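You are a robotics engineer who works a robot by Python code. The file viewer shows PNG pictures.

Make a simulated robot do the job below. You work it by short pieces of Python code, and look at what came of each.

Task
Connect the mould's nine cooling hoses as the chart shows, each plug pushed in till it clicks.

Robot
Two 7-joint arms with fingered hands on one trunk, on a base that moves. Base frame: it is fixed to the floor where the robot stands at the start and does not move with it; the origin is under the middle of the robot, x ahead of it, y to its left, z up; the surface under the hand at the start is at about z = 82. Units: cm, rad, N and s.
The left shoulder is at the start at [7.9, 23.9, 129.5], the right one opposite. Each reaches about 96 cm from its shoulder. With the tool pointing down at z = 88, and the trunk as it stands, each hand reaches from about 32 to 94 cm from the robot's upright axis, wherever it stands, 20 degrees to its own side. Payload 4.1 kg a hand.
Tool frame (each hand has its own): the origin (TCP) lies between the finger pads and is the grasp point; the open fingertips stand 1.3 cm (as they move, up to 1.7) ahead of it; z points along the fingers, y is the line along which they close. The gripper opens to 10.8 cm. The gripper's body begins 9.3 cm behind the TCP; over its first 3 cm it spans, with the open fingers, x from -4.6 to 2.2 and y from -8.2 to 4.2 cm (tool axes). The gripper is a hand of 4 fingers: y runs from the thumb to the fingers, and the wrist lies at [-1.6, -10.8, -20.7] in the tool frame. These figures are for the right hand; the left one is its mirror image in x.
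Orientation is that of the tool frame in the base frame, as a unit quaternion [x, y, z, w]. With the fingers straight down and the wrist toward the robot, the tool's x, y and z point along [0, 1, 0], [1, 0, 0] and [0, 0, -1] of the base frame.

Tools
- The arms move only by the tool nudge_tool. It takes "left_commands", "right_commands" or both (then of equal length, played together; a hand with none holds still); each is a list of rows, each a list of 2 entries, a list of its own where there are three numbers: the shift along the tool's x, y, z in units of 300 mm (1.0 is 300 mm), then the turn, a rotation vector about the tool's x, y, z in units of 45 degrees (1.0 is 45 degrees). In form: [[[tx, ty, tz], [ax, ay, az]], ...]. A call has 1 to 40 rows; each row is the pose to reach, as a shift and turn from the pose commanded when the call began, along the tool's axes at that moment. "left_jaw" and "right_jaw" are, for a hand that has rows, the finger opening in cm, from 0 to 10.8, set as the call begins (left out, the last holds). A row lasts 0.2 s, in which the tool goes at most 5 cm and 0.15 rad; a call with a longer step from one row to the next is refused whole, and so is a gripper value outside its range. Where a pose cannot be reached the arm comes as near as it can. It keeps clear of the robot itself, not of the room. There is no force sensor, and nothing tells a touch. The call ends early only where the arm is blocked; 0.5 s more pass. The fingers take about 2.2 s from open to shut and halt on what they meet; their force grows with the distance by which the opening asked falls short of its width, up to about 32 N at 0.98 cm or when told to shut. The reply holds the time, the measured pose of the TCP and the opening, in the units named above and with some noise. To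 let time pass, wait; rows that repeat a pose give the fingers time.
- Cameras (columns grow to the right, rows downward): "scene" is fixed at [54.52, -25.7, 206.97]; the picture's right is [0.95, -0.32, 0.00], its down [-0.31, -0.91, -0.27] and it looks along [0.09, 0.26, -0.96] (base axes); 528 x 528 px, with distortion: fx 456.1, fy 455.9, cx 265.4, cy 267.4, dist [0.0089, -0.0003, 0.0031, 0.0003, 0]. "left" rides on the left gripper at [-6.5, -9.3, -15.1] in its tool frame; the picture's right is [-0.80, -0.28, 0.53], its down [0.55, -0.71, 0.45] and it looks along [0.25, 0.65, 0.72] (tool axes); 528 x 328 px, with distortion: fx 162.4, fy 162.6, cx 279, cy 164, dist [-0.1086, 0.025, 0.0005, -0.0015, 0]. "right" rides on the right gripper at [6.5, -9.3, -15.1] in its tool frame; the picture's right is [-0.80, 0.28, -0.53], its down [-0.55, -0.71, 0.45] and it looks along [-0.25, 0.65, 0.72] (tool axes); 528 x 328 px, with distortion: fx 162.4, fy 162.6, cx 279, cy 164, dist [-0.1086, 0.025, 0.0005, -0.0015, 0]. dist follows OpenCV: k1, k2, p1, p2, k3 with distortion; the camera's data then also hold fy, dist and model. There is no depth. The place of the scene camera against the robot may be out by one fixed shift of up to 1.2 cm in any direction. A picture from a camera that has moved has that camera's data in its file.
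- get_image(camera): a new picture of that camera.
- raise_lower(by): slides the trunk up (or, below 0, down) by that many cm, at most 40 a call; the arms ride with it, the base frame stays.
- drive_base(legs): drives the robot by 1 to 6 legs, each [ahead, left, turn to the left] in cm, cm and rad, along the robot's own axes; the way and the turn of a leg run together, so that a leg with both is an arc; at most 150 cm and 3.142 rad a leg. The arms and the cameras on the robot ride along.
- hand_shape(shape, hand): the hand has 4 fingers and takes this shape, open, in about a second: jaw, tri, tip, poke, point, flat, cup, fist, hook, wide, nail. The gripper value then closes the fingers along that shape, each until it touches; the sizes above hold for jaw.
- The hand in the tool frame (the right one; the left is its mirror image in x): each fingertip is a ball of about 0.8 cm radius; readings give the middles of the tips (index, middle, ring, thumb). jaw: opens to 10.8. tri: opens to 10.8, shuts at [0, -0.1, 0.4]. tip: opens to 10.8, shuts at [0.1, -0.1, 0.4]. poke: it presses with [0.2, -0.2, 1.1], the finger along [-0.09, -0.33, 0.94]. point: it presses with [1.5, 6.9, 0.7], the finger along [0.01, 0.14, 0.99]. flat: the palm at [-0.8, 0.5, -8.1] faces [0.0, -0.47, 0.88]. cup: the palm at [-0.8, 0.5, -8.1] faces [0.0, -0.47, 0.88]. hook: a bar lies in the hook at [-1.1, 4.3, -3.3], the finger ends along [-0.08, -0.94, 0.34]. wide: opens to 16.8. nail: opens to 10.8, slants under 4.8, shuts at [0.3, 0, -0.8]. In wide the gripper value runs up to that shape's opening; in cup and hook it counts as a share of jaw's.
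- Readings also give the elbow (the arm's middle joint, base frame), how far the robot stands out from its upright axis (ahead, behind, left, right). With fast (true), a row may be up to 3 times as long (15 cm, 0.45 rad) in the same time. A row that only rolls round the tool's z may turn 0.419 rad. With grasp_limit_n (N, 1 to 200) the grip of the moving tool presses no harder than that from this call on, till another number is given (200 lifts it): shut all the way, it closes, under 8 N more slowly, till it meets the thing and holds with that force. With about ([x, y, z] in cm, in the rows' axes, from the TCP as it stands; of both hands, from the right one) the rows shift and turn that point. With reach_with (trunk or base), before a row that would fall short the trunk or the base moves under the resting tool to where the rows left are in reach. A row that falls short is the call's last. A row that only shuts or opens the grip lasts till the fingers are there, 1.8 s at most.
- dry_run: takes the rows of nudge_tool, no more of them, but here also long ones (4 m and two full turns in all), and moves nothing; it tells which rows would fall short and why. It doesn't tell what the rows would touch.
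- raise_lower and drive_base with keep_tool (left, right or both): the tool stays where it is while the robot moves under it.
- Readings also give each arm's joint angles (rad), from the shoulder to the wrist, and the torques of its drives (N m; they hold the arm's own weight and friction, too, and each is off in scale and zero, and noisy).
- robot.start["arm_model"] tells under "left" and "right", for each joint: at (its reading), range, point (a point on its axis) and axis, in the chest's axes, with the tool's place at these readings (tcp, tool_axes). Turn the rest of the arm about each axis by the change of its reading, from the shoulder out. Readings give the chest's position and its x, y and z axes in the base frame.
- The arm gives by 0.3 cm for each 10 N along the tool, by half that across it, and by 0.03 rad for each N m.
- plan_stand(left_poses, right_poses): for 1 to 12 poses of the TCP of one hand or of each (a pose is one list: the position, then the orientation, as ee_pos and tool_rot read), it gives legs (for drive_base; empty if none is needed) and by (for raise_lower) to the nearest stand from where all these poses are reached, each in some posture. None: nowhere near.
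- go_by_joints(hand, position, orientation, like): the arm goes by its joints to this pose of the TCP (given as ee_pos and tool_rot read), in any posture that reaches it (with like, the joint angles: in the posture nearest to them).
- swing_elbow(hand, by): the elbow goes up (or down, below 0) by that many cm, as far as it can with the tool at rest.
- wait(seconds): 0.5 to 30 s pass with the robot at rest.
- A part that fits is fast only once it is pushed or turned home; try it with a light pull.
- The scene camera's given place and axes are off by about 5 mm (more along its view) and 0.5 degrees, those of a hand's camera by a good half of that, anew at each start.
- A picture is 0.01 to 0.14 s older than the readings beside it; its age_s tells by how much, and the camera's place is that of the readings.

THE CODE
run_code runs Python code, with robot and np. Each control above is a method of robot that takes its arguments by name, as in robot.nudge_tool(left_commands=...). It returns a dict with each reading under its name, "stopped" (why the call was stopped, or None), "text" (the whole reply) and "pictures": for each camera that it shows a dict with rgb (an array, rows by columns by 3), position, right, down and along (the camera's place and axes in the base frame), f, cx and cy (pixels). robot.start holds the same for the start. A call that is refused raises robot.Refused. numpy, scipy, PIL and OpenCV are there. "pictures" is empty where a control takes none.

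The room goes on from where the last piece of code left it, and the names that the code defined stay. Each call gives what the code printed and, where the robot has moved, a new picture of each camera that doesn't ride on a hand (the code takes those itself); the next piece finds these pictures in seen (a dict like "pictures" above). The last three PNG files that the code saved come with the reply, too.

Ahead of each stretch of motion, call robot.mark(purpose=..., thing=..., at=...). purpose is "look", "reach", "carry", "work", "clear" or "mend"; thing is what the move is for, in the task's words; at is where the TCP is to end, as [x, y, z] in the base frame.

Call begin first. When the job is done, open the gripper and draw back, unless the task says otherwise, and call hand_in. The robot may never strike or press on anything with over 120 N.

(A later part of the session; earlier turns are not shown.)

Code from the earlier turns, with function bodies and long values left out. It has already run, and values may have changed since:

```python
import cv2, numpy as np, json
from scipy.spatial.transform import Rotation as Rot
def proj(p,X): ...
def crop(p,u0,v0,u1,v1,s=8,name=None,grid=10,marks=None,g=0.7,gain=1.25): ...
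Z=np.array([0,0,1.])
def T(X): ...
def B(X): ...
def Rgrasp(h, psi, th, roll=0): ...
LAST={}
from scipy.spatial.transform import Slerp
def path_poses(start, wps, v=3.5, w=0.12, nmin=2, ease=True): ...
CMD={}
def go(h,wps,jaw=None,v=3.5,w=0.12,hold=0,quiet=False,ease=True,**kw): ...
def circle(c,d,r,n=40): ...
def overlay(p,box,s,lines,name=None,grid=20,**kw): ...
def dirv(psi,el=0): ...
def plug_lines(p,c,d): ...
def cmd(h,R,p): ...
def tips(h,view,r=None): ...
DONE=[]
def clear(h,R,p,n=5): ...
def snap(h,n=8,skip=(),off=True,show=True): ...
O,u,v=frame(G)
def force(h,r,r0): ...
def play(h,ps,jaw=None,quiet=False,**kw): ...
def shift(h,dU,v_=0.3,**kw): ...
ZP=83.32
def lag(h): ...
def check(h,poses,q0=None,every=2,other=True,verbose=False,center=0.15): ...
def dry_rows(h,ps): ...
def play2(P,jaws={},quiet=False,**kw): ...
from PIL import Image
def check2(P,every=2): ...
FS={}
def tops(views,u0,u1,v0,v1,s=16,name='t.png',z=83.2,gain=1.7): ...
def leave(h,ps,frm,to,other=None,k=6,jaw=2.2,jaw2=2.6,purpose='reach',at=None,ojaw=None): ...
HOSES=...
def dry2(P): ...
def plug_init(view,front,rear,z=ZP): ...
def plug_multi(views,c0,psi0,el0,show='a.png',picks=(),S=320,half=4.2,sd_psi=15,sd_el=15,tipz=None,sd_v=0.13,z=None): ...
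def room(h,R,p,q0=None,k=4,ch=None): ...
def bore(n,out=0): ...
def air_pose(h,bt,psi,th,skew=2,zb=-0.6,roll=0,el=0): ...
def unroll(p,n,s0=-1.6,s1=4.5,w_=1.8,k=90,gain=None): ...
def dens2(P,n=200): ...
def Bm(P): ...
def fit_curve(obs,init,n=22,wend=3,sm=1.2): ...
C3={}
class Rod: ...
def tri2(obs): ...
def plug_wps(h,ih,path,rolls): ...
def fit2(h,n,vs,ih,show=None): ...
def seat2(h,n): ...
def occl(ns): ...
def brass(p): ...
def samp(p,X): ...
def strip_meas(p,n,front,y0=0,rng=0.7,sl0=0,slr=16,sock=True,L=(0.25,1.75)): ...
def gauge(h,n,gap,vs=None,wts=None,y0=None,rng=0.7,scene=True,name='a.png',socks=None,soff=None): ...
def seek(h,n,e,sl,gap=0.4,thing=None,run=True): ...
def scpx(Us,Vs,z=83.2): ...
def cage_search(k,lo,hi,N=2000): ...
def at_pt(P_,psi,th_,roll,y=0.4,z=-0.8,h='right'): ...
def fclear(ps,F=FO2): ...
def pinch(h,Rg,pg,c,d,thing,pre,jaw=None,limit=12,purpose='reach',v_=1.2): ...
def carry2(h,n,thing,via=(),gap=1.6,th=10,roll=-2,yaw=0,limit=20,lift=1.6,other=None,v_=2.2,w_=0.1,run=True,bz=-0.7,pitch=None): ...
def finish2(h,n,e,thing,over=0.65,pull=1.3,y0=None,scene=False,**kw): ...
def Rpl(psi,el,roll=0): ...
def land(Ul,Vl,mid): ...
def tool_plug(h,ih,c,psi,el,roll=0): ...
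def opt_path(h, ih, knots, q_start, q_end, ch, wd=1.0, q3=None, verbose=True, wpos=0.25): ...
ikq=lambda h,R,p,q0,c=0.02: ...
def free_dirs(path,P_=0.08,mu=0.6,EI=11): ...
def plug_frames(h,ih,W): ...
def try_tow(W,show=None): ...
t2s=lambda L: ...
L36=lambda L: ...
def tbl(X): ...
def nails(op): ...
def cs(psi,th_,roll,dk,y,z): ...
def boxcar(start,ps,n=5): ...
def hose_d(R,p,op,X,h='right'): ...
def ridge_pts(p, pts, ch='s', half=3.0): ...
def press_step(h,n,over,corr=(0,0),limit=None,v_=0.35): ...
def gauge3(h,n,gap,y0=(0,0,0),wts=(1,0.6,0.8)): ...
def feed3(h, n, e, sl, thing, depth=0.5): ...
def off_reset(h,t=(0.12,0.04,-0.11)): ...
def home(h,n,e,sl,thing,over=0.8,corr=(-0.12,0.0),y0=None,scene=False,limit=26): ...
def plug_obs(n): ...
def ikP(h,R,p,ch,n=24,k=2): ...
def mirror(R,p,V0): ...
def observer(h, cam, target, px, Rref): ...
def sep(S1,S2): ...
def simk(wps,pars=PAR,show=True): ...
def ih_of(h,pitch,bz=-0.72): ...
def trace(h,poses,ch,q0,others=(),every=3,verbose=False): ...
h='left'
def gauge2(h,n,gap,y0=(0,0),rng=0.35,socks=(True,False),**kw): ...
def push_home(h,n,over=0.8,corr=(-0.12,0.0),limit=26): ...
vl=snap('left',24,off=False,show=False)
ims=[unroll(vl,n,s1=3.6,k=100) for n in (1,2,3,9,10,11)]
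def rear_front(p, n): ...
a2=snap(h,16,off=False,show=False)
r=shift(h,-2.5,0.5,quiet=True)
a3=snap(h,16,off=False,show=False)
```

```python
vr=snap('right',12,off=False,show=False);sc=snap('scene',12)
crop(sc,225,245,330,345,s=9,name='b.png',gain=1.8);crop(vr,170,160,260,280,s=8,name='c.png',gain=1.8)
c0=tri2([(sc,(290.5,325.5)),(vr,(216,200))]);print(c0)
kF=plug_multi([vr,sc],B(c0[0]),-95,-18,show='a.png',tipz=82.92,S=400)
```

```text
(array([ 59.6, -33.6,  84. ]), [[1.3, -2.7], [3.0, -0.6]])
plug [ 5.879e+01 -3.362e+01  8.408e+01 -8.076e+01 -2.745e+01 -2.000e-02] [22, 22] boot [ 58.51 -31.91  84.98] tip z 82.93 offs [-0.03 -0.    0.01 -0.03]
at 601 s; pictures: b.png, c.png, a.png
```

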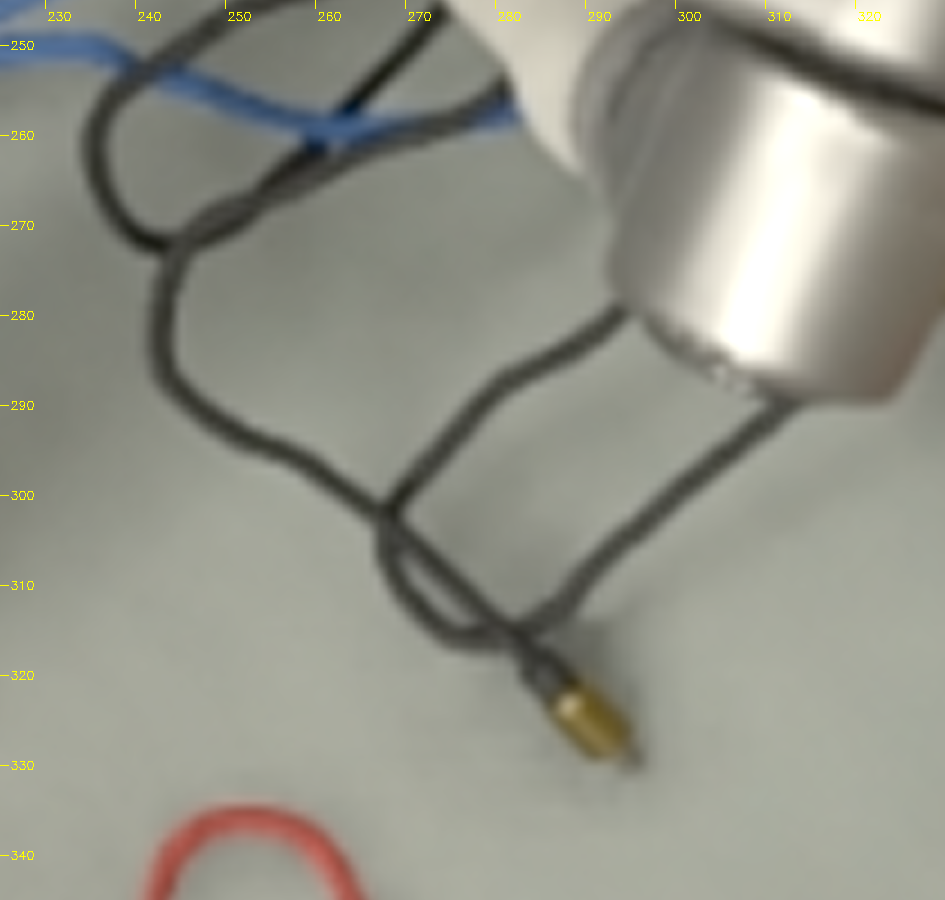

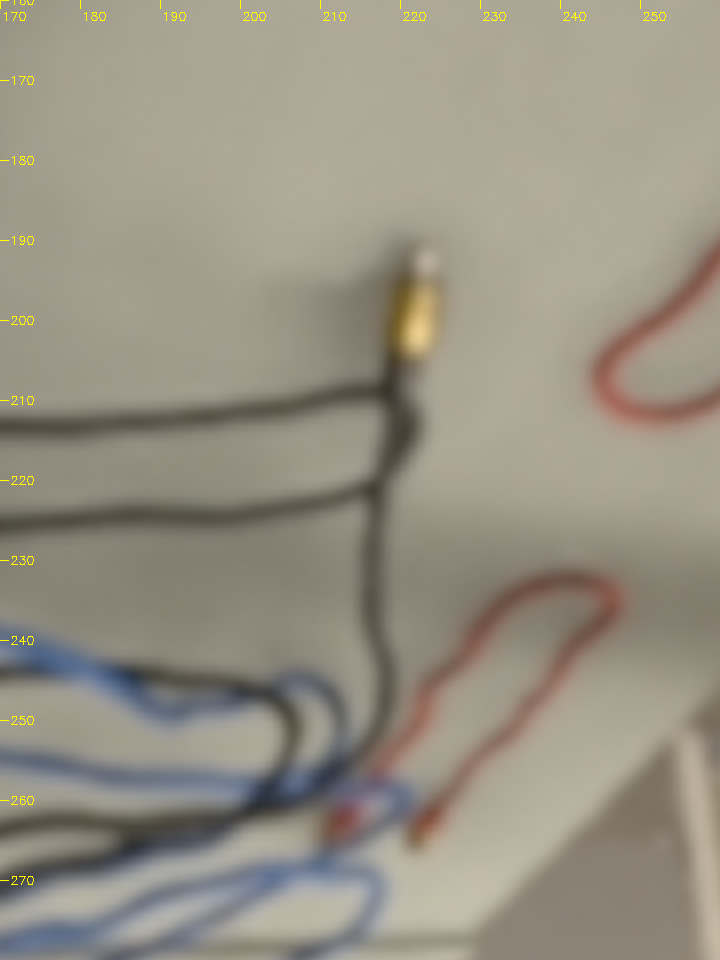

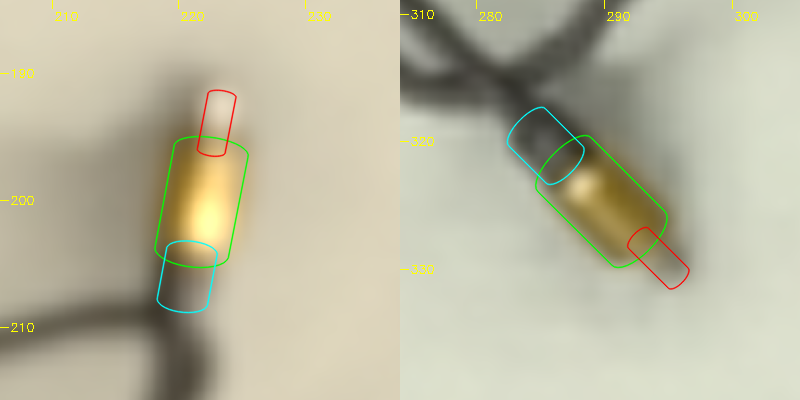

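```python
oS=[(293,280),(287,284),(280,288),(274,295),(268,302),(268,309),(272,314.5),(277,316),(286,313),(291,307),(298,301),(305,295.5),(311,291)]
oR=[(170,225.5),(185,224.3),(200,224),(214,221.5),(220,217),(221,213),(217,209),(208,209.7),(195,211.5),(172,213.2)]
vlk=a3;oL=[(300,257.5),(285,265),(272,273),(262,274.5),(252,275.5),(240,282),(231,289),(230,305),(236,321),(247,326),(265,321),(285,316),(303,312),(319,307)]
K3=fit_curve([(sc,oS),(vr,oR),(vlk,oL)],C3['k3'],n=20);print(K3.round(1).tolist())
C3['k3']=K3;HOSES['k3']=dens2(K3,12).tolist();XK=dens2(K3)
c,psi,el=kF;bt=c-dirv(psi,el)*1.95
for th_ in (-5,-12,-20):
  for roll in (0,-8,-15):
    Rg,pg=air_pose('left',bt,psi,th_,skew=3,zb=-0.85,roll=roll,el=el)
    print(th_,roll,T(Rg[:,2]).round(2),'k3',[round(hose_d(Rg,pg,op,XK,'left')-0.33,2) for op in (2.2,1.6,1.0)],clear('left',Rg,pg,3),room('left',Rg,pg,k=1)[0])
```

```text
len 35.8 cost 8.5
[[72.2, -25.3, 89.0], [70.3, -24.9, 88.6], [68.5, -25.0, 88.3], [66.6, -25.3, 87.9], [64.8, -25.2, 87.6], [63.0, -24.7, 87.1], [61.2, -24.8, 86.5], [59.4, -24.9, 86.0], [57.7, -25.4, 85.5], [56.8, -26.8, 84.8], [56.9, -28.6, 84.4], [58.0, -30.0, 84.7], [59.7, -30.5, 85.0], [61.5, -30.4, 85.7], [63.2, -30.5, 86.3], [65.0, -30.4, 87.0], [66.7, -30.6, 87.7], [68.6, -30.7, 88.2], [70.4, -30.7, 88.7], [72.2, -30.8, 89.3]]
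-5 0 [-0.02  0.09 -1.  ] k3 [-0.55, -0.55, -0.55] [(-0.62, 'mid', 'h_k3'), (-0.01, 'dip', 'h_k3'), (0.8, 'pip', 'h_k3')] 0.7
-5 -8 [ 0.11  0.1  -0.99] k3 [-0.17, -0.17, -0.17] [(-0.26, 'mid', 'h_k3'), (0.28, 'dip', 'h_k3'), (1.29, 'ring', 'h_k3')] 0.64
-5 -15 [ 0.22  0.11 -0.97] k3 [0.22, 0.22, 0.22] [(0.13, 'mid', 'h_k3'), (0.56, 'dip', 'h_k3'), (1.28, 'thumbIP', 'table')] 0.58
-12 0 [-0.04  0.2  -0.98] k3 [-0.5, -0.5, -0.5] [(-0.58, 'mid', 'h_k3'), (0.08, 'dip', 'h_k3'), (0.94, 'pip', 'h_k3')] 0.67
-12 -8 [ 0.09  0.22 -0.97] k3 [-0.06, -0.06, -0.06] [(-0.15, 'mid', 'h_k3'), (0.35, 'dip', 'h_k3'), (1.34, 'ring', 'h_k3')] 0.64
-12 -15 [ 0.2   0.23 -0.95] k3 [0.22, 0.23, 0.26] [(0.26, 'mid', 'h_k3'), (0.62, 'dip', 'h_k3'), (1.27, 'thumbIP', 'table')] 0.58
-20 0 [-0.07  0.33 -0.94] k3 [-0.41, -0.41, -0.41] [(-0.51, 'mid', 'h_k3'), (0.18, 'dip', 'h_k3'), (1.11, 'pip', 'h_k3')] 0.58
-20 -8 [ 0.06  0.35 -0.93] k3 [0.08, 0.08, 0.08] [(-0.02, 'mid', 'h_k3'), (0.42, 'dip', 'h_k3'), (1.41, 'ring', 'h_k3')] 0.57
-20 -15 [ 0.18  0.36 -0.91] k3 [0.21, 0.22, 0.24] [(0.41, 'mid', 'h_k3'), (0.68, 'dip', 'h_k3'), (1.25, 'thumbIP', 'table')] 0.53
at 601 s; pictures: none, as the robot has not moved
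```

```python
off_reset('left',(0.15,0.03,0.2))
Rg,pg=air_pose('left',bt,psi,-14,skew=3,zb=-0.85,roll=-15,el=el)
Rh=Slerp([0,1],Rot.from_matrix([CMD[h][0],Rg]))([0.5]).as_matrix()[0]
R_,p_=CMD[h];p0=p_+u*0.6-v*0.1
ps=[(R_,p0)]*3+path_poses((R_,p0),[(R_,p0-R_[:,2]*2.8-u*0.5),(Rh,B([63,-29,97.5])),cmd(h,Rg,pg-Rg[:,2]*6.0),cmd(h,Rg,pg-Rg[:,2]*3.4)],v=3.5,w=0.135);check(h,ps);dry_rows(h,ps)
leave(h,ps,'black hose 3-4, plug in port 3','black hose 3-4, plug for port 4',jaw=2.0,jaw2=2.1,at=pg)
vl=snap('left',10);vr=snap('right',8,off=False,show=False)
kF=plug_multi([vl,vr],kF[0],kF[1],kF[2],show='a.png',tipz=82.92,S=400)
overlay(vl,(220,130,360,260),7,[(Bm(XK),(255,255,0))],name='b.png',gain=1.8)
```

```text
rows 18 margin 0.34 ik err 0.0 q end [1.96, 0.16, -2.01, 1.69, -2.06, 1.36, -1.0]
   [(1.1, ('mid', 'p2'), 2), (1.3, ('dip', 'p3'), 0), (1.5, ('pip', 'p2'), 2), (1.7, ('ring', 'h_k2'), 0), (2.1, ('thumbIP', 'p3'), 0), (2.7, ('wrist', 'p3'), 0), (3.5, ('dip', 'h_k3'), 17)]
  dry: every row is in reach
left t 605.2 T [ 57.82 -32.35  87.13] err [-0.09  0.2  -0.12] [-0.08  0.09 -0.1 ] [-2. -0.  1.] w 2.19 tips [-0.19, 1.88, -0.77] [-0.05, -1.87, -0.86] 
  q [1.9, 0.19, -1.94, 1.7, -2.11, 1.43, -1.03] tau [21.21, 10.46, 6.13, -1.76, -0.14, 0.7, 0.2] chest z 118.41
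  left edges 60 0 mad 0.04 corr [-0.26 -0.15  0.08] [ 0.  -0.8  1.5] bias [0.18 0.  ]
  off [0.08 0.34 0.13] [ 0.1 -0.1  0.8]
plug [ 5.876e+01 -3.376e+01  8.431e+01 -7.726e+01 -3.592e+01  8.000e-02] [22, 22] boot [ 58.42 -32.22  85.46] tip z 82.85 offs [ 0.01  0.16  0.09 -0.06]
at 605 s; pictures: scene, a.png, b.png
```

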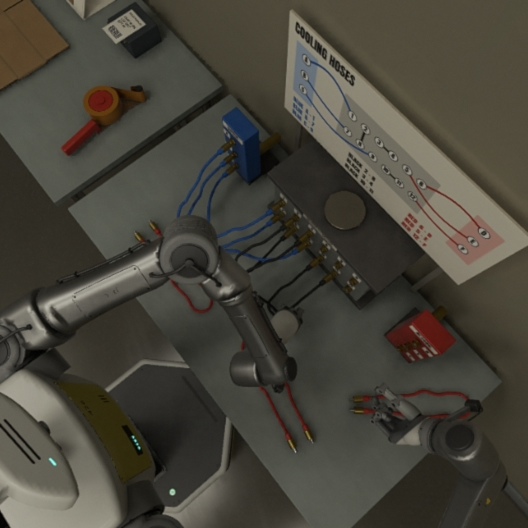

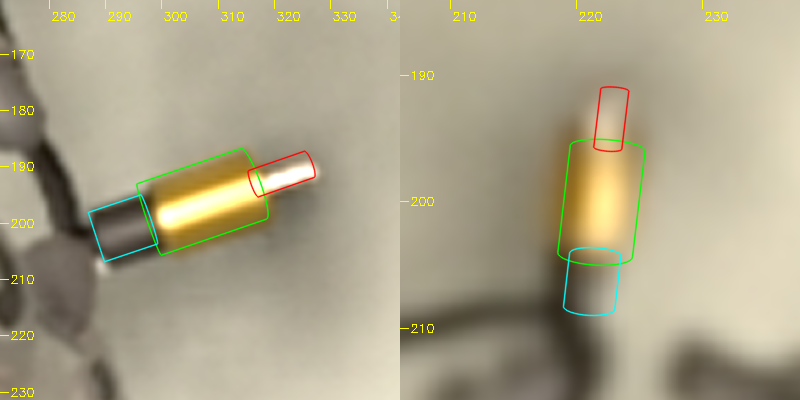

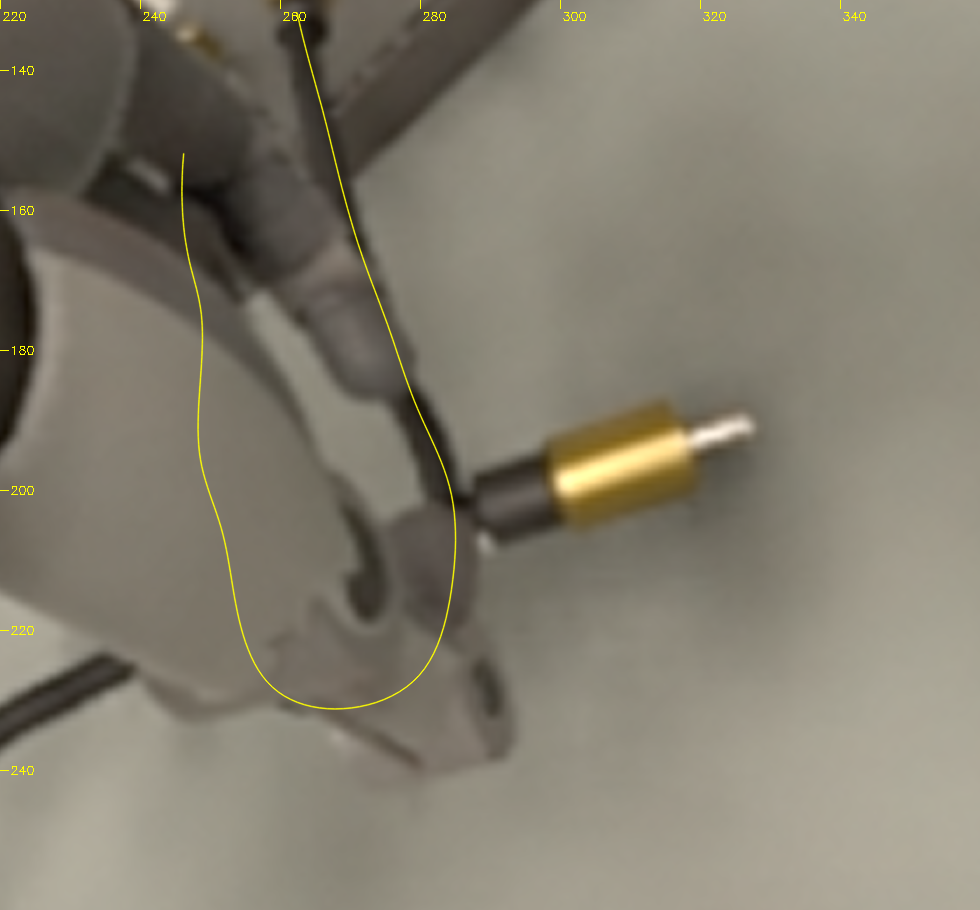

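```python
kF=plug_multi([vl,vr,sc],B([58.8,-33.8,84.1]),-80,-28,show='a.png',tipz=82.9,S=450,sd_el=5,picks=[(vl,2.5,np.array([327.3,190.3]),0.5),(vl,-1.2,np.array([300.7,199.0]),0.7)])
Rt,t=vl['tool'];c,psi,el=kF;print('boot in hand now',(Rt.T@(c-dirv(psi,el)*1.95-t)).round(2))
```

```text
plug [ 58.8  -33.69  84.24 -78.73 -35.01   0.  ] [22, 22, 22] boot [ 58.49 -32.12  85.36] tip z 82.81 offs [ 0.06  0.18  0.04 -0.06 -0.05 -0.03]
boot in hand now [-0.52  0.03  1.99]
at 605 s; pictures: a.png
```

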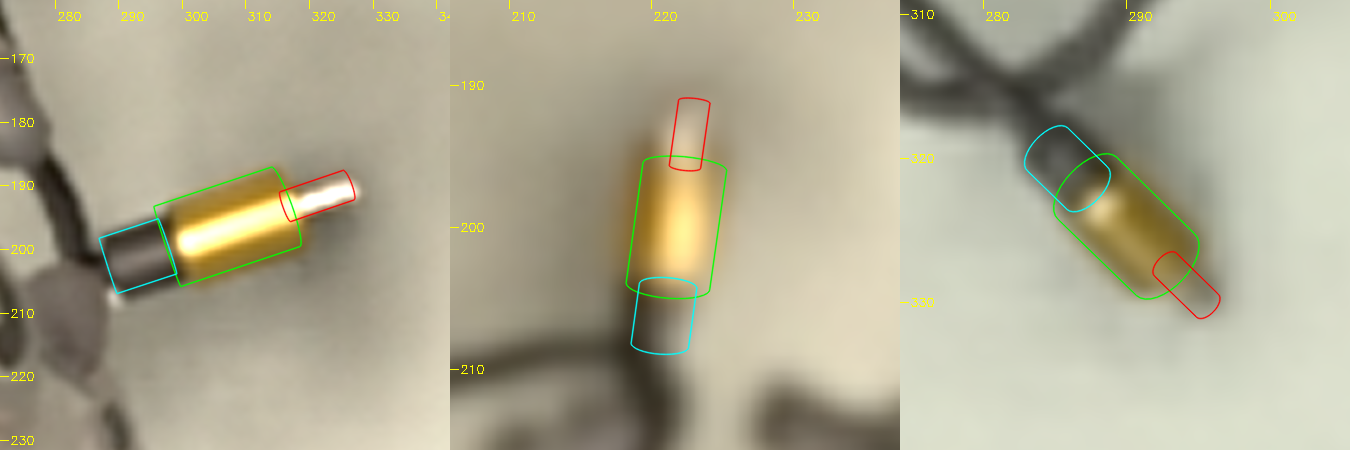

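```python
def axis_fit(p,c,d):
    # free image-space fit of the body: returns centre and direction that match this view alone
    return plug_multi([p],c,*d,show=None,sd_v=0.001,sd_el=60,sd_psi=60)
for elx in (-24,-29,-34):
    print('el',elx)
    for vs_ in ([vl],[sc],[vl,sc]):
        o=plug_multi(vs_,B([58.8,-33.8,82.78-2.5*np.sin(np.radians(elx))]),-80,elx,show=None,tipz=82.78,sd_el=0.2,sd_v=0.1 if len(vs_)>1 else 0.001)
crop(vl,280,178,335,215,s=20,name='b.png',gain=1.6)
```

```text
el -24
plug [ 58.98 -33.68  83.81 -88.47 -24.     0.22] [22] boot [ 58.93 -31.9   84.6 ] tip z 82.79 offs [ 0. -0.]
plug [ 58.86 -33.63  83.8  -80.61 -24.    -0.12] [22] boot [ 58.57 -31.87  84.59] tip z 82.78 offs [-0.  0.]
plug [ 5.891e+01 -3.367e+01  8.383e+01 -8.728e+01 -2.400e+01  4.000e-02] [22, 22] boot [ 58.83 -31.89  84.62] tip z 82.81 offs [ 0.06 -0.   -0.06 -0.  ]
el -29
plug [ 58.82 -33.82  84.   -83.78 -29.01   0.15] [22] boot [ 58.63 -32.12  84.95] tip z 82.79 offs [ 0. -0.]
plug [ 58.84 -33.63  83.99 -79.76 -29.    -0.12] [22] boot [ 58.53 -31.95  84.94] tip z 82.78 offs [-0.  0.]
plug [ 5.886e+01 -3.371e+01  8.395e+01 -8.223e+01 -2.901e+01  1.000e-02] [22, 22] boot [ 58.63 -32.02  84.9 ] tip z 82.74 offs [ 0.06  0.04 -0.07 -0.03]
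el -34
plug [ 58.69 -33.86  84.18 -79.22 -34.     0.1 ] [22] boot [ 58.39 -32.27  85.28] tip z 82.79 offs [ 0. -0.]
plug [ 58.81 -33.64  84.18 -78.82 -34.    -0.12] [22] boot [ 58.5  -32.05  85.27] tip z 82.78 offs [0. 0.]
plug [ 5.881e+01 -3.371e+01  8.409e+01 -7.844e+01 -3.400e+01 -1.000e-02] [22, 22] boot [ 58.48 -32.13  85.18] tip z 82.69 offs [ 0.04  0.06 -0.05 -0.04]
at 605 s; pictures: b.png
```

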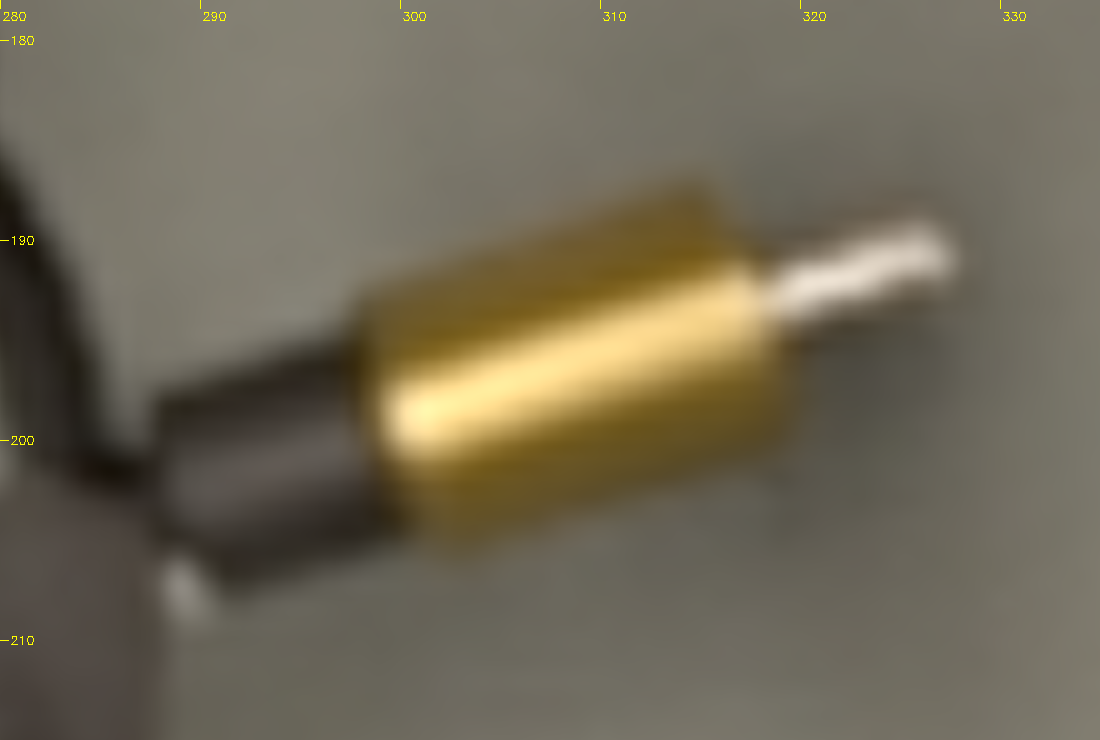

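```python
def pinch(h,Rg,pg,c,d,thing,pre,jaw=None,limit=12,purpose='reach',v_=1.2,table=False):
    robot.mark(purpose=purpose,thing=thing,at=pg.round(1).tolist());r0=dict(LAST)
    r=go(h,[cmd(h,Rg,pre),cmd(h,Rg,pg)],v=v_,jaw=jaw,quiet=True);print('down F',force(h,r,r0),r[h+'_fingertips'][0],r[h+'_fingertips'][3])
    a=snap(h,n=6,off=False,show=False);er=a['tool'][1]-pg;print('true-aim',T(er).round(2));tp=tips(h,a);R_,p_=CMD[h]
    low=Z*(-er[2] if er[2]>0.07 and force(h,r,r0)[2]>-1.8 else 0)
    r=play(h,[(R_,p_+low)]*(2 if low[2] else 1),jaw=0,grasp_limit_n=limit,quiet=True);print('shut w',r[h+'_gripper_width'],r[h+'_fingertips'][0],r[h+'_fingertips'][3],'F',force(h,r,r0))
    b=snap(h,n=6,off=False,show=False);box=(255,160,325,230) if h=='left' else (233,160,303,230)
    Image.fromarray(np.hstack([overlay(a,box,8,plug_lines(a,c,d)+[(circle(x,x-a['position'],0.7),(255,0,255)) for x in tp],gain=2.1,g=0.8),crop(b,*box,s=8,gain=2.1,g=0.8)])).save('a.png');return b
c=B([58.78,-33.83,84.04]);psi,el=-82,-30;d=dirv(psi,el);bt=c-d*1.97;print(T(bt))
Rg,pg=air_pose('left',bt,psi,-16,skew=3,zb=-0.88,roll=-15,el=el);print([round(hose_d(Rg,pg,op,XK,'left')-0.33,2) for op in (2.1,1.0)])
b=pinch(h,Rg,pg,c,d,'black hose 3-4, plug for port 4',pg-Rg[:,2]*1.6)
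```

```text
[ 58.54256094 -32.14053331  85.025     ]
[0.5, 0.51]
down F [ 0.3 -0.1 -0.3] [-0.19, 1.88, -0.77] [-0.05, -1.87, -0.86]
true-aim [ 0.06 -0.09  0.15]
shut w 0.77 [-0.18, 1.34, -0.7] [-0.14, -1.3, -0.83] F [-0.   0.2 -0.1]
at 608 s; pictures: scene, a.png
```

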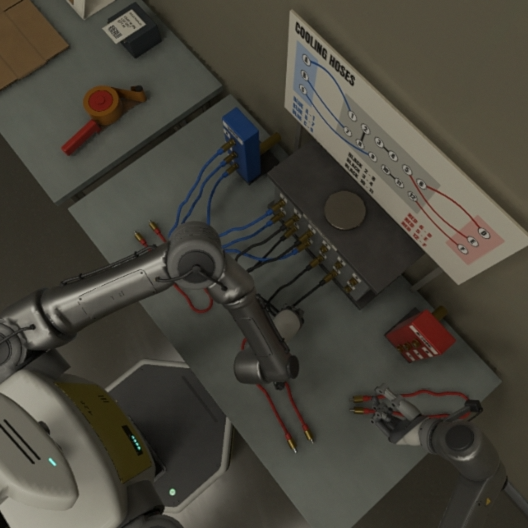

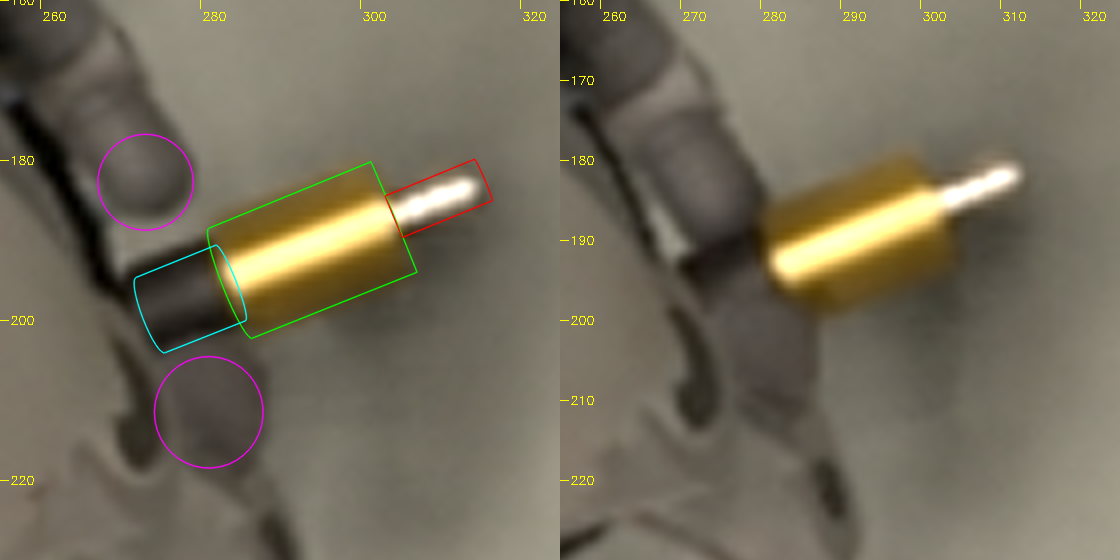

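```python
via=[cmd(h,Rgrasp(h,-62,-5,9),B([59.5,-32,90.5])),cmd(h,Rgrasp(h,-25,8,3),B([63.5,-28.8,95.5]))]
HOSES['k1']=[[72,-19.9,97.4],[66,-19.6,96.5],[60,-19,94]]
carry2(h,4,'',via,gap=1.6,th=14,roll=0,yaw=0,run=False,bz=-0.75)
carry2(h,4,'black hose 3-4, plug for port 4',via,gap=1.6,th=14,roll=0,yaw=0,bz=-0.75,limit=18)
def refbias(p,ns):
    o=[]
    for n in ns:
        m=strip_meas(p,n,0.25,-0.15,0.35,sock=False);o.append((n,round(m['y'],2),round(m['sl']),np.round(m['q'],2).tolist()))
    print('  reference plugs',o);return o
e,sl=gauge2(h,4,1.6,y0=(0,-0.15),rng=0.55,socks=(False,False));vl,vr=gauge.vs;refbias(vr,(7,8,9,10,11))
Image.fromarray(np.vstack([np.hstack([unroll(vr,n,s1=4.0,k=70) for n in ns]) for ns in ((6,5,3),(9,8,7))])).save('c.png')
```

```text
rows 20 margin 0.38 ik err 0.0 q end [1.86, 0.33, -1.89, 1.12, -1.52, 1.63, -0.43]
   [(0.7, ('mid', 'h_k3'), 0), (1.3, ('dip', 'h_k3'), 0), (1.4, ('thumbIP', 'table'), 0), (1.5, ('ring', 'h_k3'), 0), (1.8, ('mid', 'h_k1'), 19), (2.2, ('ring', 'h_k1'), 19), (2.3, ('dip', 'h_k1'), 19)]
  dry: every row is in reach
w 0.71 [-0.32, 1.13, -0.73] [-0.24, -1.11, -0.8]
  off [0.15 0.21 0.29] [-5.7  1.8 -2.3]
   left [0.86 0.5 ] sock 0.0 [0.3  0.34] | front 3.04 y 0.07 slope 1 tip 0.09 [0.57 0.34]
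   right [0.37 0.93] sock 0.0 [0.   0.15] | front 2.96 y 0.14 slope 2 tip 0.19 [0.14 0.39]
  GAUGE tip gap,left,up [ 1.76 -0.01  0.2 ] heading,el [-0.1  2.2] resid [0. 0.] w 0.71
  reference plugs [(7, np.float64(0.0), 0, [0.1, 0.16]), (8, np.float64(-0.2), 0, [0.11, 0.15]), (9, np.float64(-0.1), -2, [0.14, 0.17]), (10, np.float64(-0.08), 1, [0.18, 0.2]), (11, np.float64(-0.16), 0, [0.19, 0.21])]
at 612 s; pictures: scene, a.png, b.png, c.png
```

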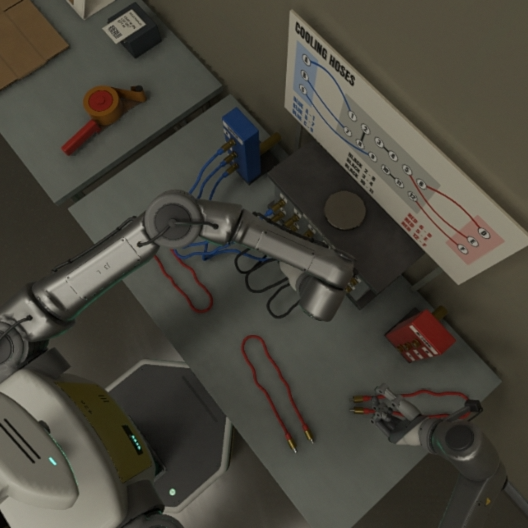

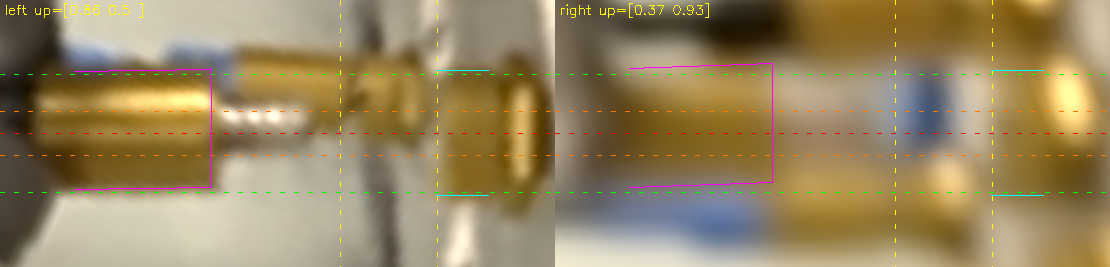

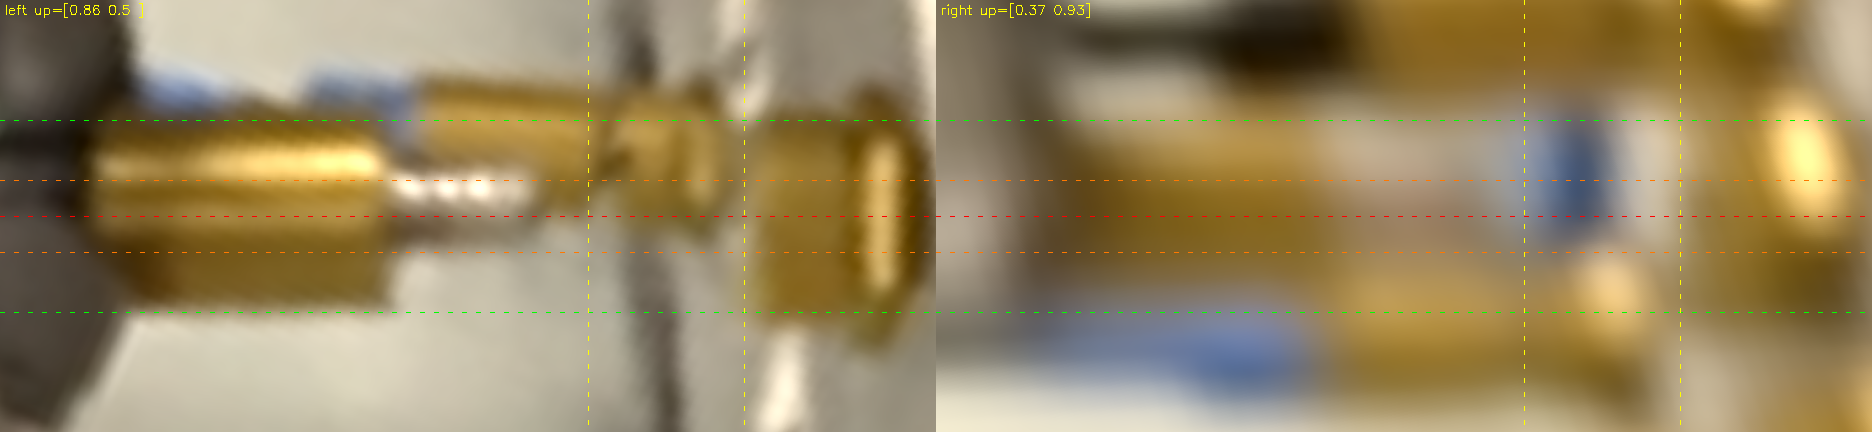

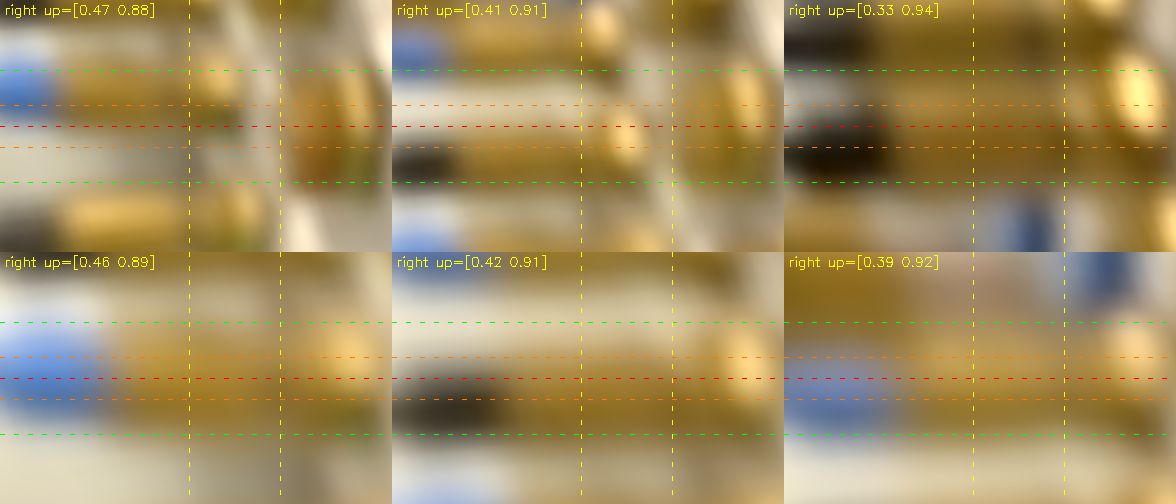

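```python
Wk=seek(h,4,np.array([1.76,-0.08,0.3]),np.array([0.0,1.5]),run=False)
Ro,po=observer('right',B([71.8,-57.5,108.6]),bore(4,2),(135,250),CMD['right'][0]);print(T(po))
psL=path_poses(CMD[h],[(Wk[0],Wk[1]-u*0.4),Wk],v=0.3,w=0.06,ease=False);psR=path_poses(CMD['right'],[(Ro,po)],v=3.0)
check2({h:psL,'right':psR})
if dry2({h:psL,'right':psR}):
    robot.mark(purpose='carry',thing='black hose 3-4, plug for port 4',at=Wk[1].round(1).tolist())
    play2({h:psL,'right':psR},quiet=True)
    e,sl=gauge2(h,4,0.4,y0=(0,-0.1),rng=0.4,socks=(False,False));vl,vr=gauge.vs;refbias(vr,(7,8,9,10,11))
    Image.fromarray(np.vstack([np.hstack([unroll(vr,n,s1=4.0,k=70) for n in ns]) for ns in ((6,5,3),(9,8,7))])).save('c.png')
```

```text
seat clear [(0.97, 'mid', 'p3'), (1.39, 'dip', 'p3'), (1.65, 'ring', 'h_k1')] (0.32, [(1.0, ('mid', 'p3')), (1.4, ('dip', 'p3'))])
[ 61.01759094 -45.95735458  98.04075011]
rows 7 margins {'left': np.float64(0.3), 'right': np.float64(0.49)} ik 0.0 {'left': [1.8, 0.3, -1.8, 1.0, -1.6, 1.7, -0.5], 'right': [1.2, 1.1, -1.4, 1.4, -0.8, 1.3, -1.1]}
  arms (11.5, (6, 'w6', 'thumbIP')) [(1.5, ('l', 'mid', 'h_k1'), 4), (1.9, ('l', 'dip', 'p3'), 4), (1.9, ('l', 'ring', 'h_k1'), 4), (2.1, ('l', 'dip', 'h_k1'), 2), (2.1, ('l', 'pip', 'p3'), 6), (2.3, ('l', 'pip', 'h_k1'), 2)]
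  dry2: every row is in reach
  off [0.1  0.02 0.27] [-4.6 -5.7 -1.2]
   left [0.86 0.52] sock 0.0 [0.31 0.32] | front 1.7 y -0.12 slope 2 tip -0.07 [0.61 0.36]
   right [0.34 0.94] sock 0.0 [-0.02  0.22] | front 1.58 y -0.1 slope -1 tip -0.12 [0.11 0.22]
  GAUGE tip gap,left,up [ 0.4  -0.01 -0.13] heading,el [ 3.8 -2.5] resid [0. 0.] w 0.71
  reference plugs [(7, np.float64(0.1), 1, [0.01, 0.23]), (8, np.float64(-0.12), 1, [0.18, 0.18]), (9, np.float64(0.04), -1, [0.21, 0.22]), (10, np.float64(-0.02), 2, [0.24, 0.25]), (11, np.float64(-0.02), 2, [0.27, 0.26])]
at 614 s; pictures: scene, a.png, b.png, c.png
```

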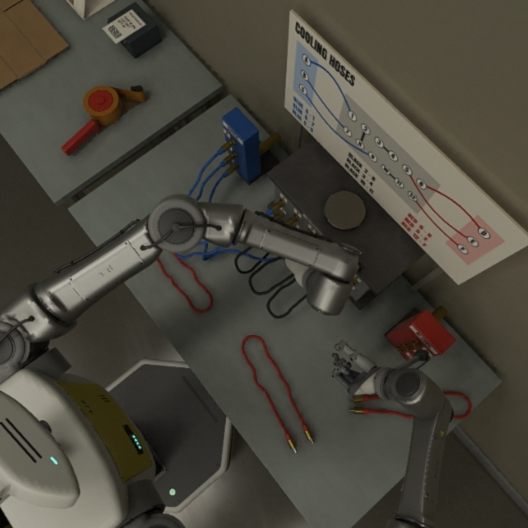

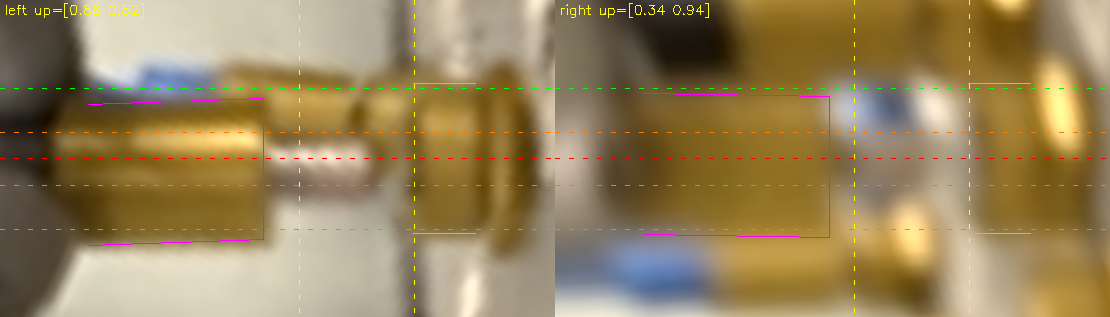

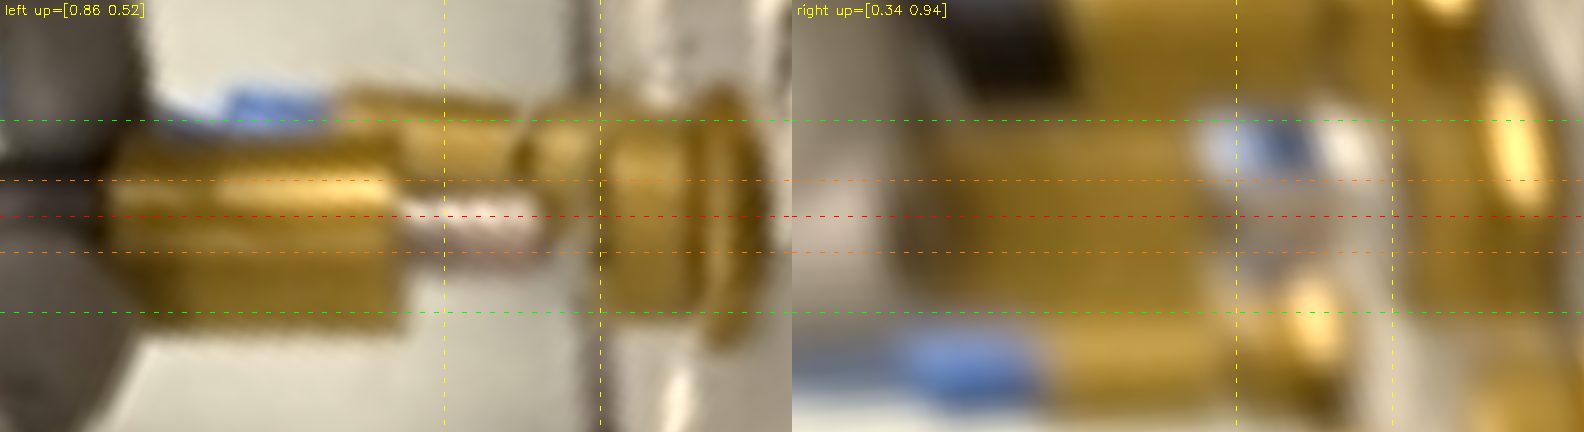

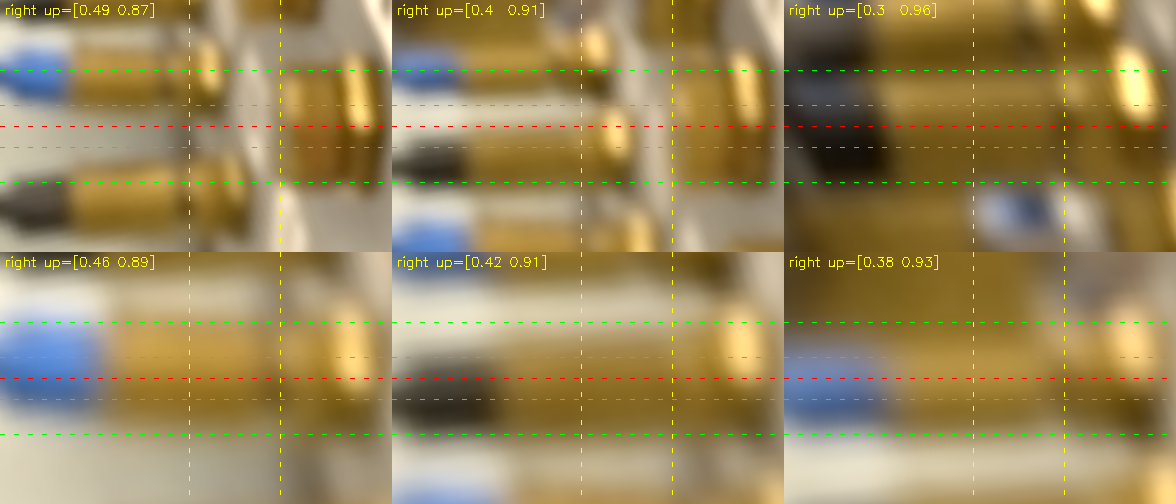

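```python
Rt,t=vl['tool'];print('boot in hand',(Rt.T@(bore(4,4.8)-v*0.17-Z*0.04-t)).round(2))
def feed_check(h,n,e,sl,thing):
    F=feed3(h,n,np.array(e,float),np.array(sl,float),thing,0.5)
    a=snap(h,n=8,show=False,off=False);g=strip_meas(a,n,0.95,0,0.35,sock=False);print('front',round(g['front'],2),'y',round(g['y'],2),'slope',g['sl'])
    Image.fromarray(unroll(a,n)).save('a.png');return F[0]<7 and g['front']<1.12
if feed_check(h,4,[0.4,-0.09,0.0],[1.0,0.0],'black hose 3-4, plug into port 4'):
    a1,F,lg=press_step(h,4,0.3,corr=(0.05,-0.05),limit=26,v_=0.33);print(rear_front(a1,4))
    Image.fromarray(np.hstack([unroll(p,4) for p in (a1,snap('right',n=10,off=False,show=False))])).save('a.png')
```

```text
boot in hand [ 0.01  0.07 -0.8 ]
feed F [5.7 0.5 0.9] lag [-0.18 -0.1  -0.1 ] w 0.7
front 0.93 y 0.05 slope 5.0
over 0.3 F [15.5  1.4  0.4] lag [-0.45 -0.04  0.02] turn [-0.2  0.1 -0. ] w 0.68 [-0.32, 1.13, -0.73] [-0.24, -1.11, -0.8]
[ 2.59  0.18 -0.06]
at 617 s; pictures: scene, a.png
```

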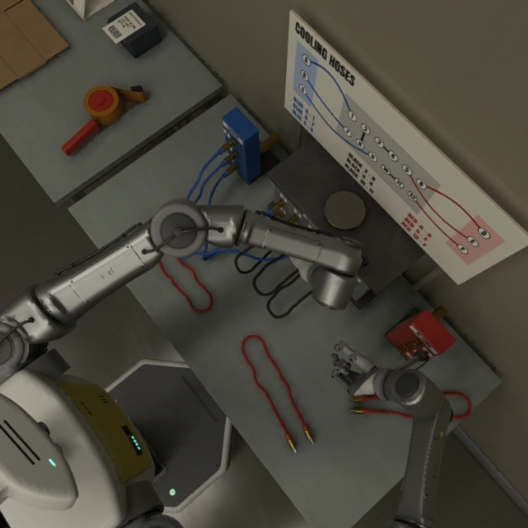

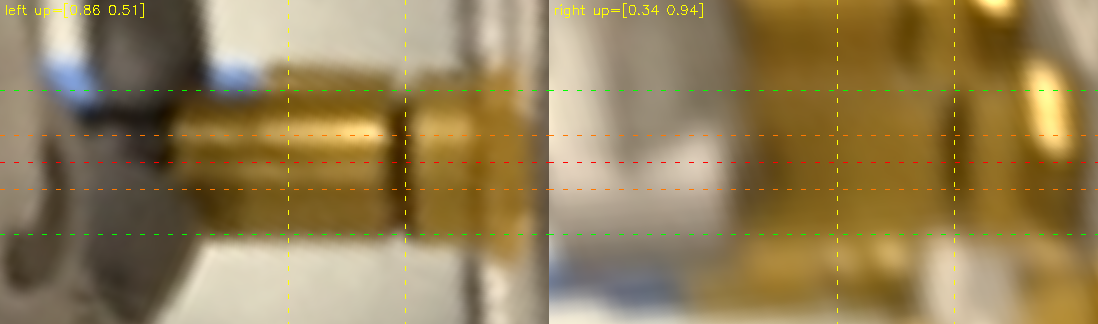

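```python
print(push_home(h,4,over=0.75,corr=(-0.05,-0.05),limit=26),DONE);print(rear_front(FS['seat'],4),rear_front(snap(h,12,off=False,show=False),4))
sc=snap('scene',10);tops([sc],28,95,-85,25,s=10,name='b.png')
```

```text
over 0.75 F [24.7  0.2 -1. ] lag [-0.76 -0.08  0.04] turn [-0.2  0.2  0. ] w 0.7 [-0.32, 1.13, -0.73] [-0.24, -1.11, -0.8]
short of seat 0.01
pull F [-9.4  2.5  0.3] lag [ 0.28  0.06 -0.09] gave 0.33 w 0.66
LATCHED
[-0.34, 1.07, -0.78] [-0.24, -1.11, -0.8]
True [11, 10, 8, 9, 2, 'C', 'B', 7, 1, 'A', 3, 4]
[ 2.53  0.2  -0.12] [ 2.54  0.16 -0.07]
at 619 s; pictures: scene, a.png, b.png
```

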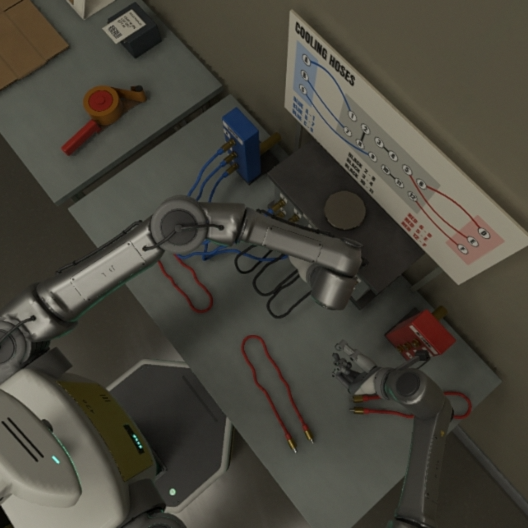

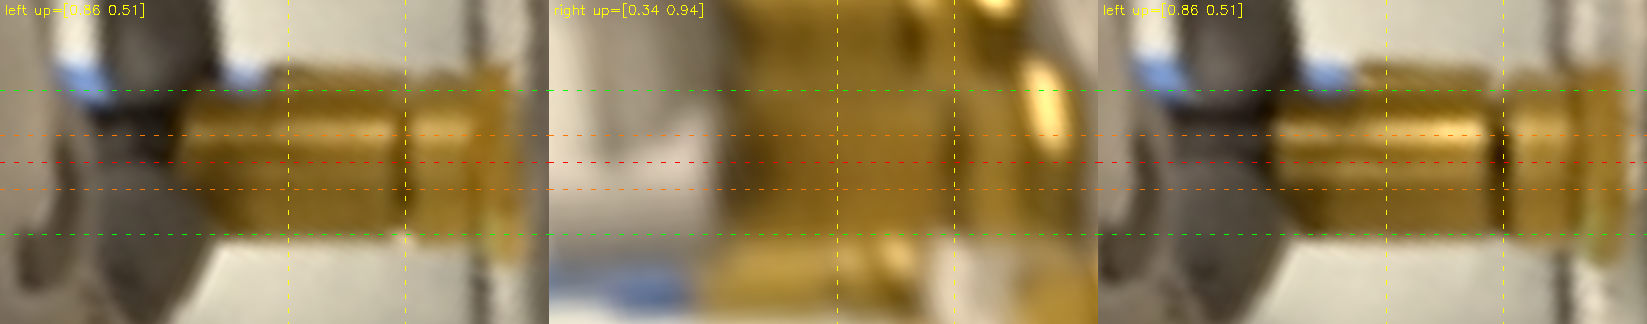

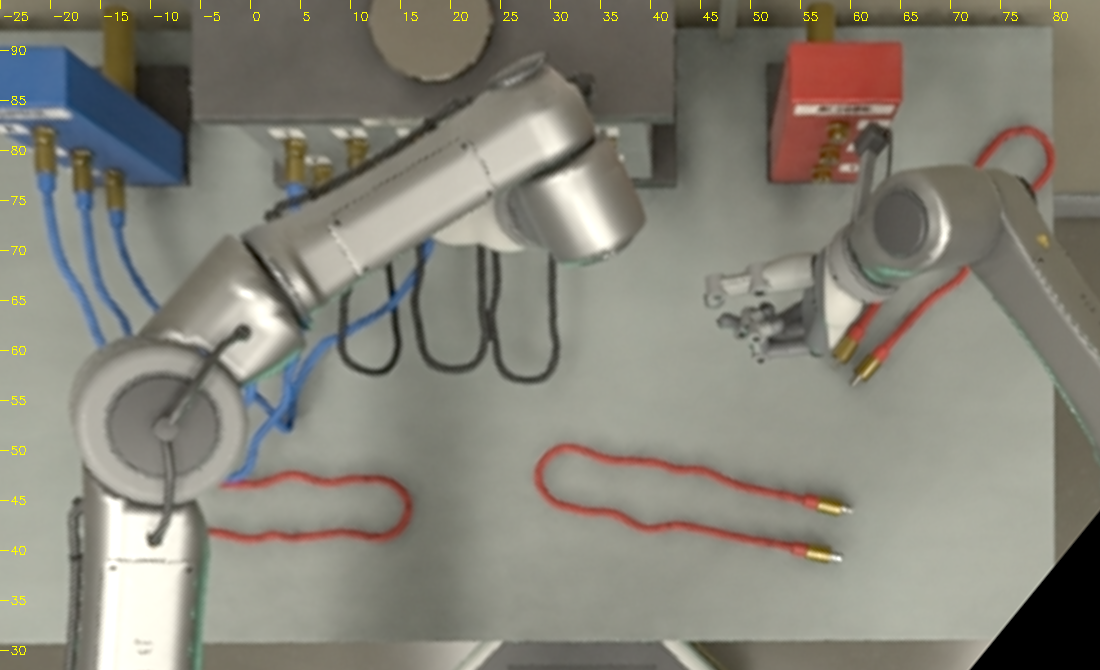

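```python
vr=snap('right',10,off=False,show=False)
crop(sc,335,375,485,435,s=8,name='b.png',gain=1.7);crop(sc,230,325,330,460,s=7,name='c.png',gain=1.7)
R3R=plug_multi([sc],*plug_init(sc,(353.5,398.5),(362,398.8)),0,show=None,z=(ZP,0.03),sd_el=1)
R3L=plug_multi([sc],*plug_init(sc,(354,411),(362.5,411)),0,show=None,z=(ZP,0.03),sd_el=1)
R2L=plug_multi([sc],*plug_init(sc,(311.5,440),(306.5,432)),0,show=None,z=(ZP,0.03),sd_el=1)
R2R=plug_multi([sc],*plug_init(sc,(294,448.5),(289.5,440.5)),0,show=None,z=(ZP,0.03),sd_el=1)
PF,PE,PD,P12,P5,P6=[T(bore(n,0)) for n in ('F','E','D',12,5,6)];print(np.round([PF,PE,PD,P12,P5,P6],2))
```

```text
plug [ 6.0250e+01 -5.9580e+01  8.3320e+01  1.4603e+02 -2.0000e-02  3.6000e-01] [22] boot [ 61.86 -60.67  83.32] tip z 83.32 offs [-0. -0.]
plug [ 5.8400e+01 -6.1820e+01  8.3320e+01  1.3731e+02 -3.0000e-02  1.0000e-01] [22] boot [ 59.83 -63.15  83.32] tip z 83.32 offs [-0. -0.]
plug [ 4.4360e+01 -5.7850e+01  8.3320e+01 -1.0251e+02 -3.0000e-02 -1.4000e-01] [22] boot [ 44.78 -55.94  83.32] tip z 83.32 offs [-0.  0.]
plug [ 3.9640e+01 -5.6700e+01  8.3320e+01 -1.0249e+02 -1.0000e-02 -2.0000e-01] [22] boot [ 40.06 -54.8   83.32] tip z 83.32 offs [-0.  0.]
[[ 75.46 -56.67  88.4 ]
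 [ 75.46 -56.67  94.85]
 [ 75.46 -56.67 101.29]
 [ 75.36 -36.37  89.42]
 [ 75.33 -30.89  97.37]
 [ 75.36 -36.37  97.37]]
at 619 s; pictures: b.png, c.png
```

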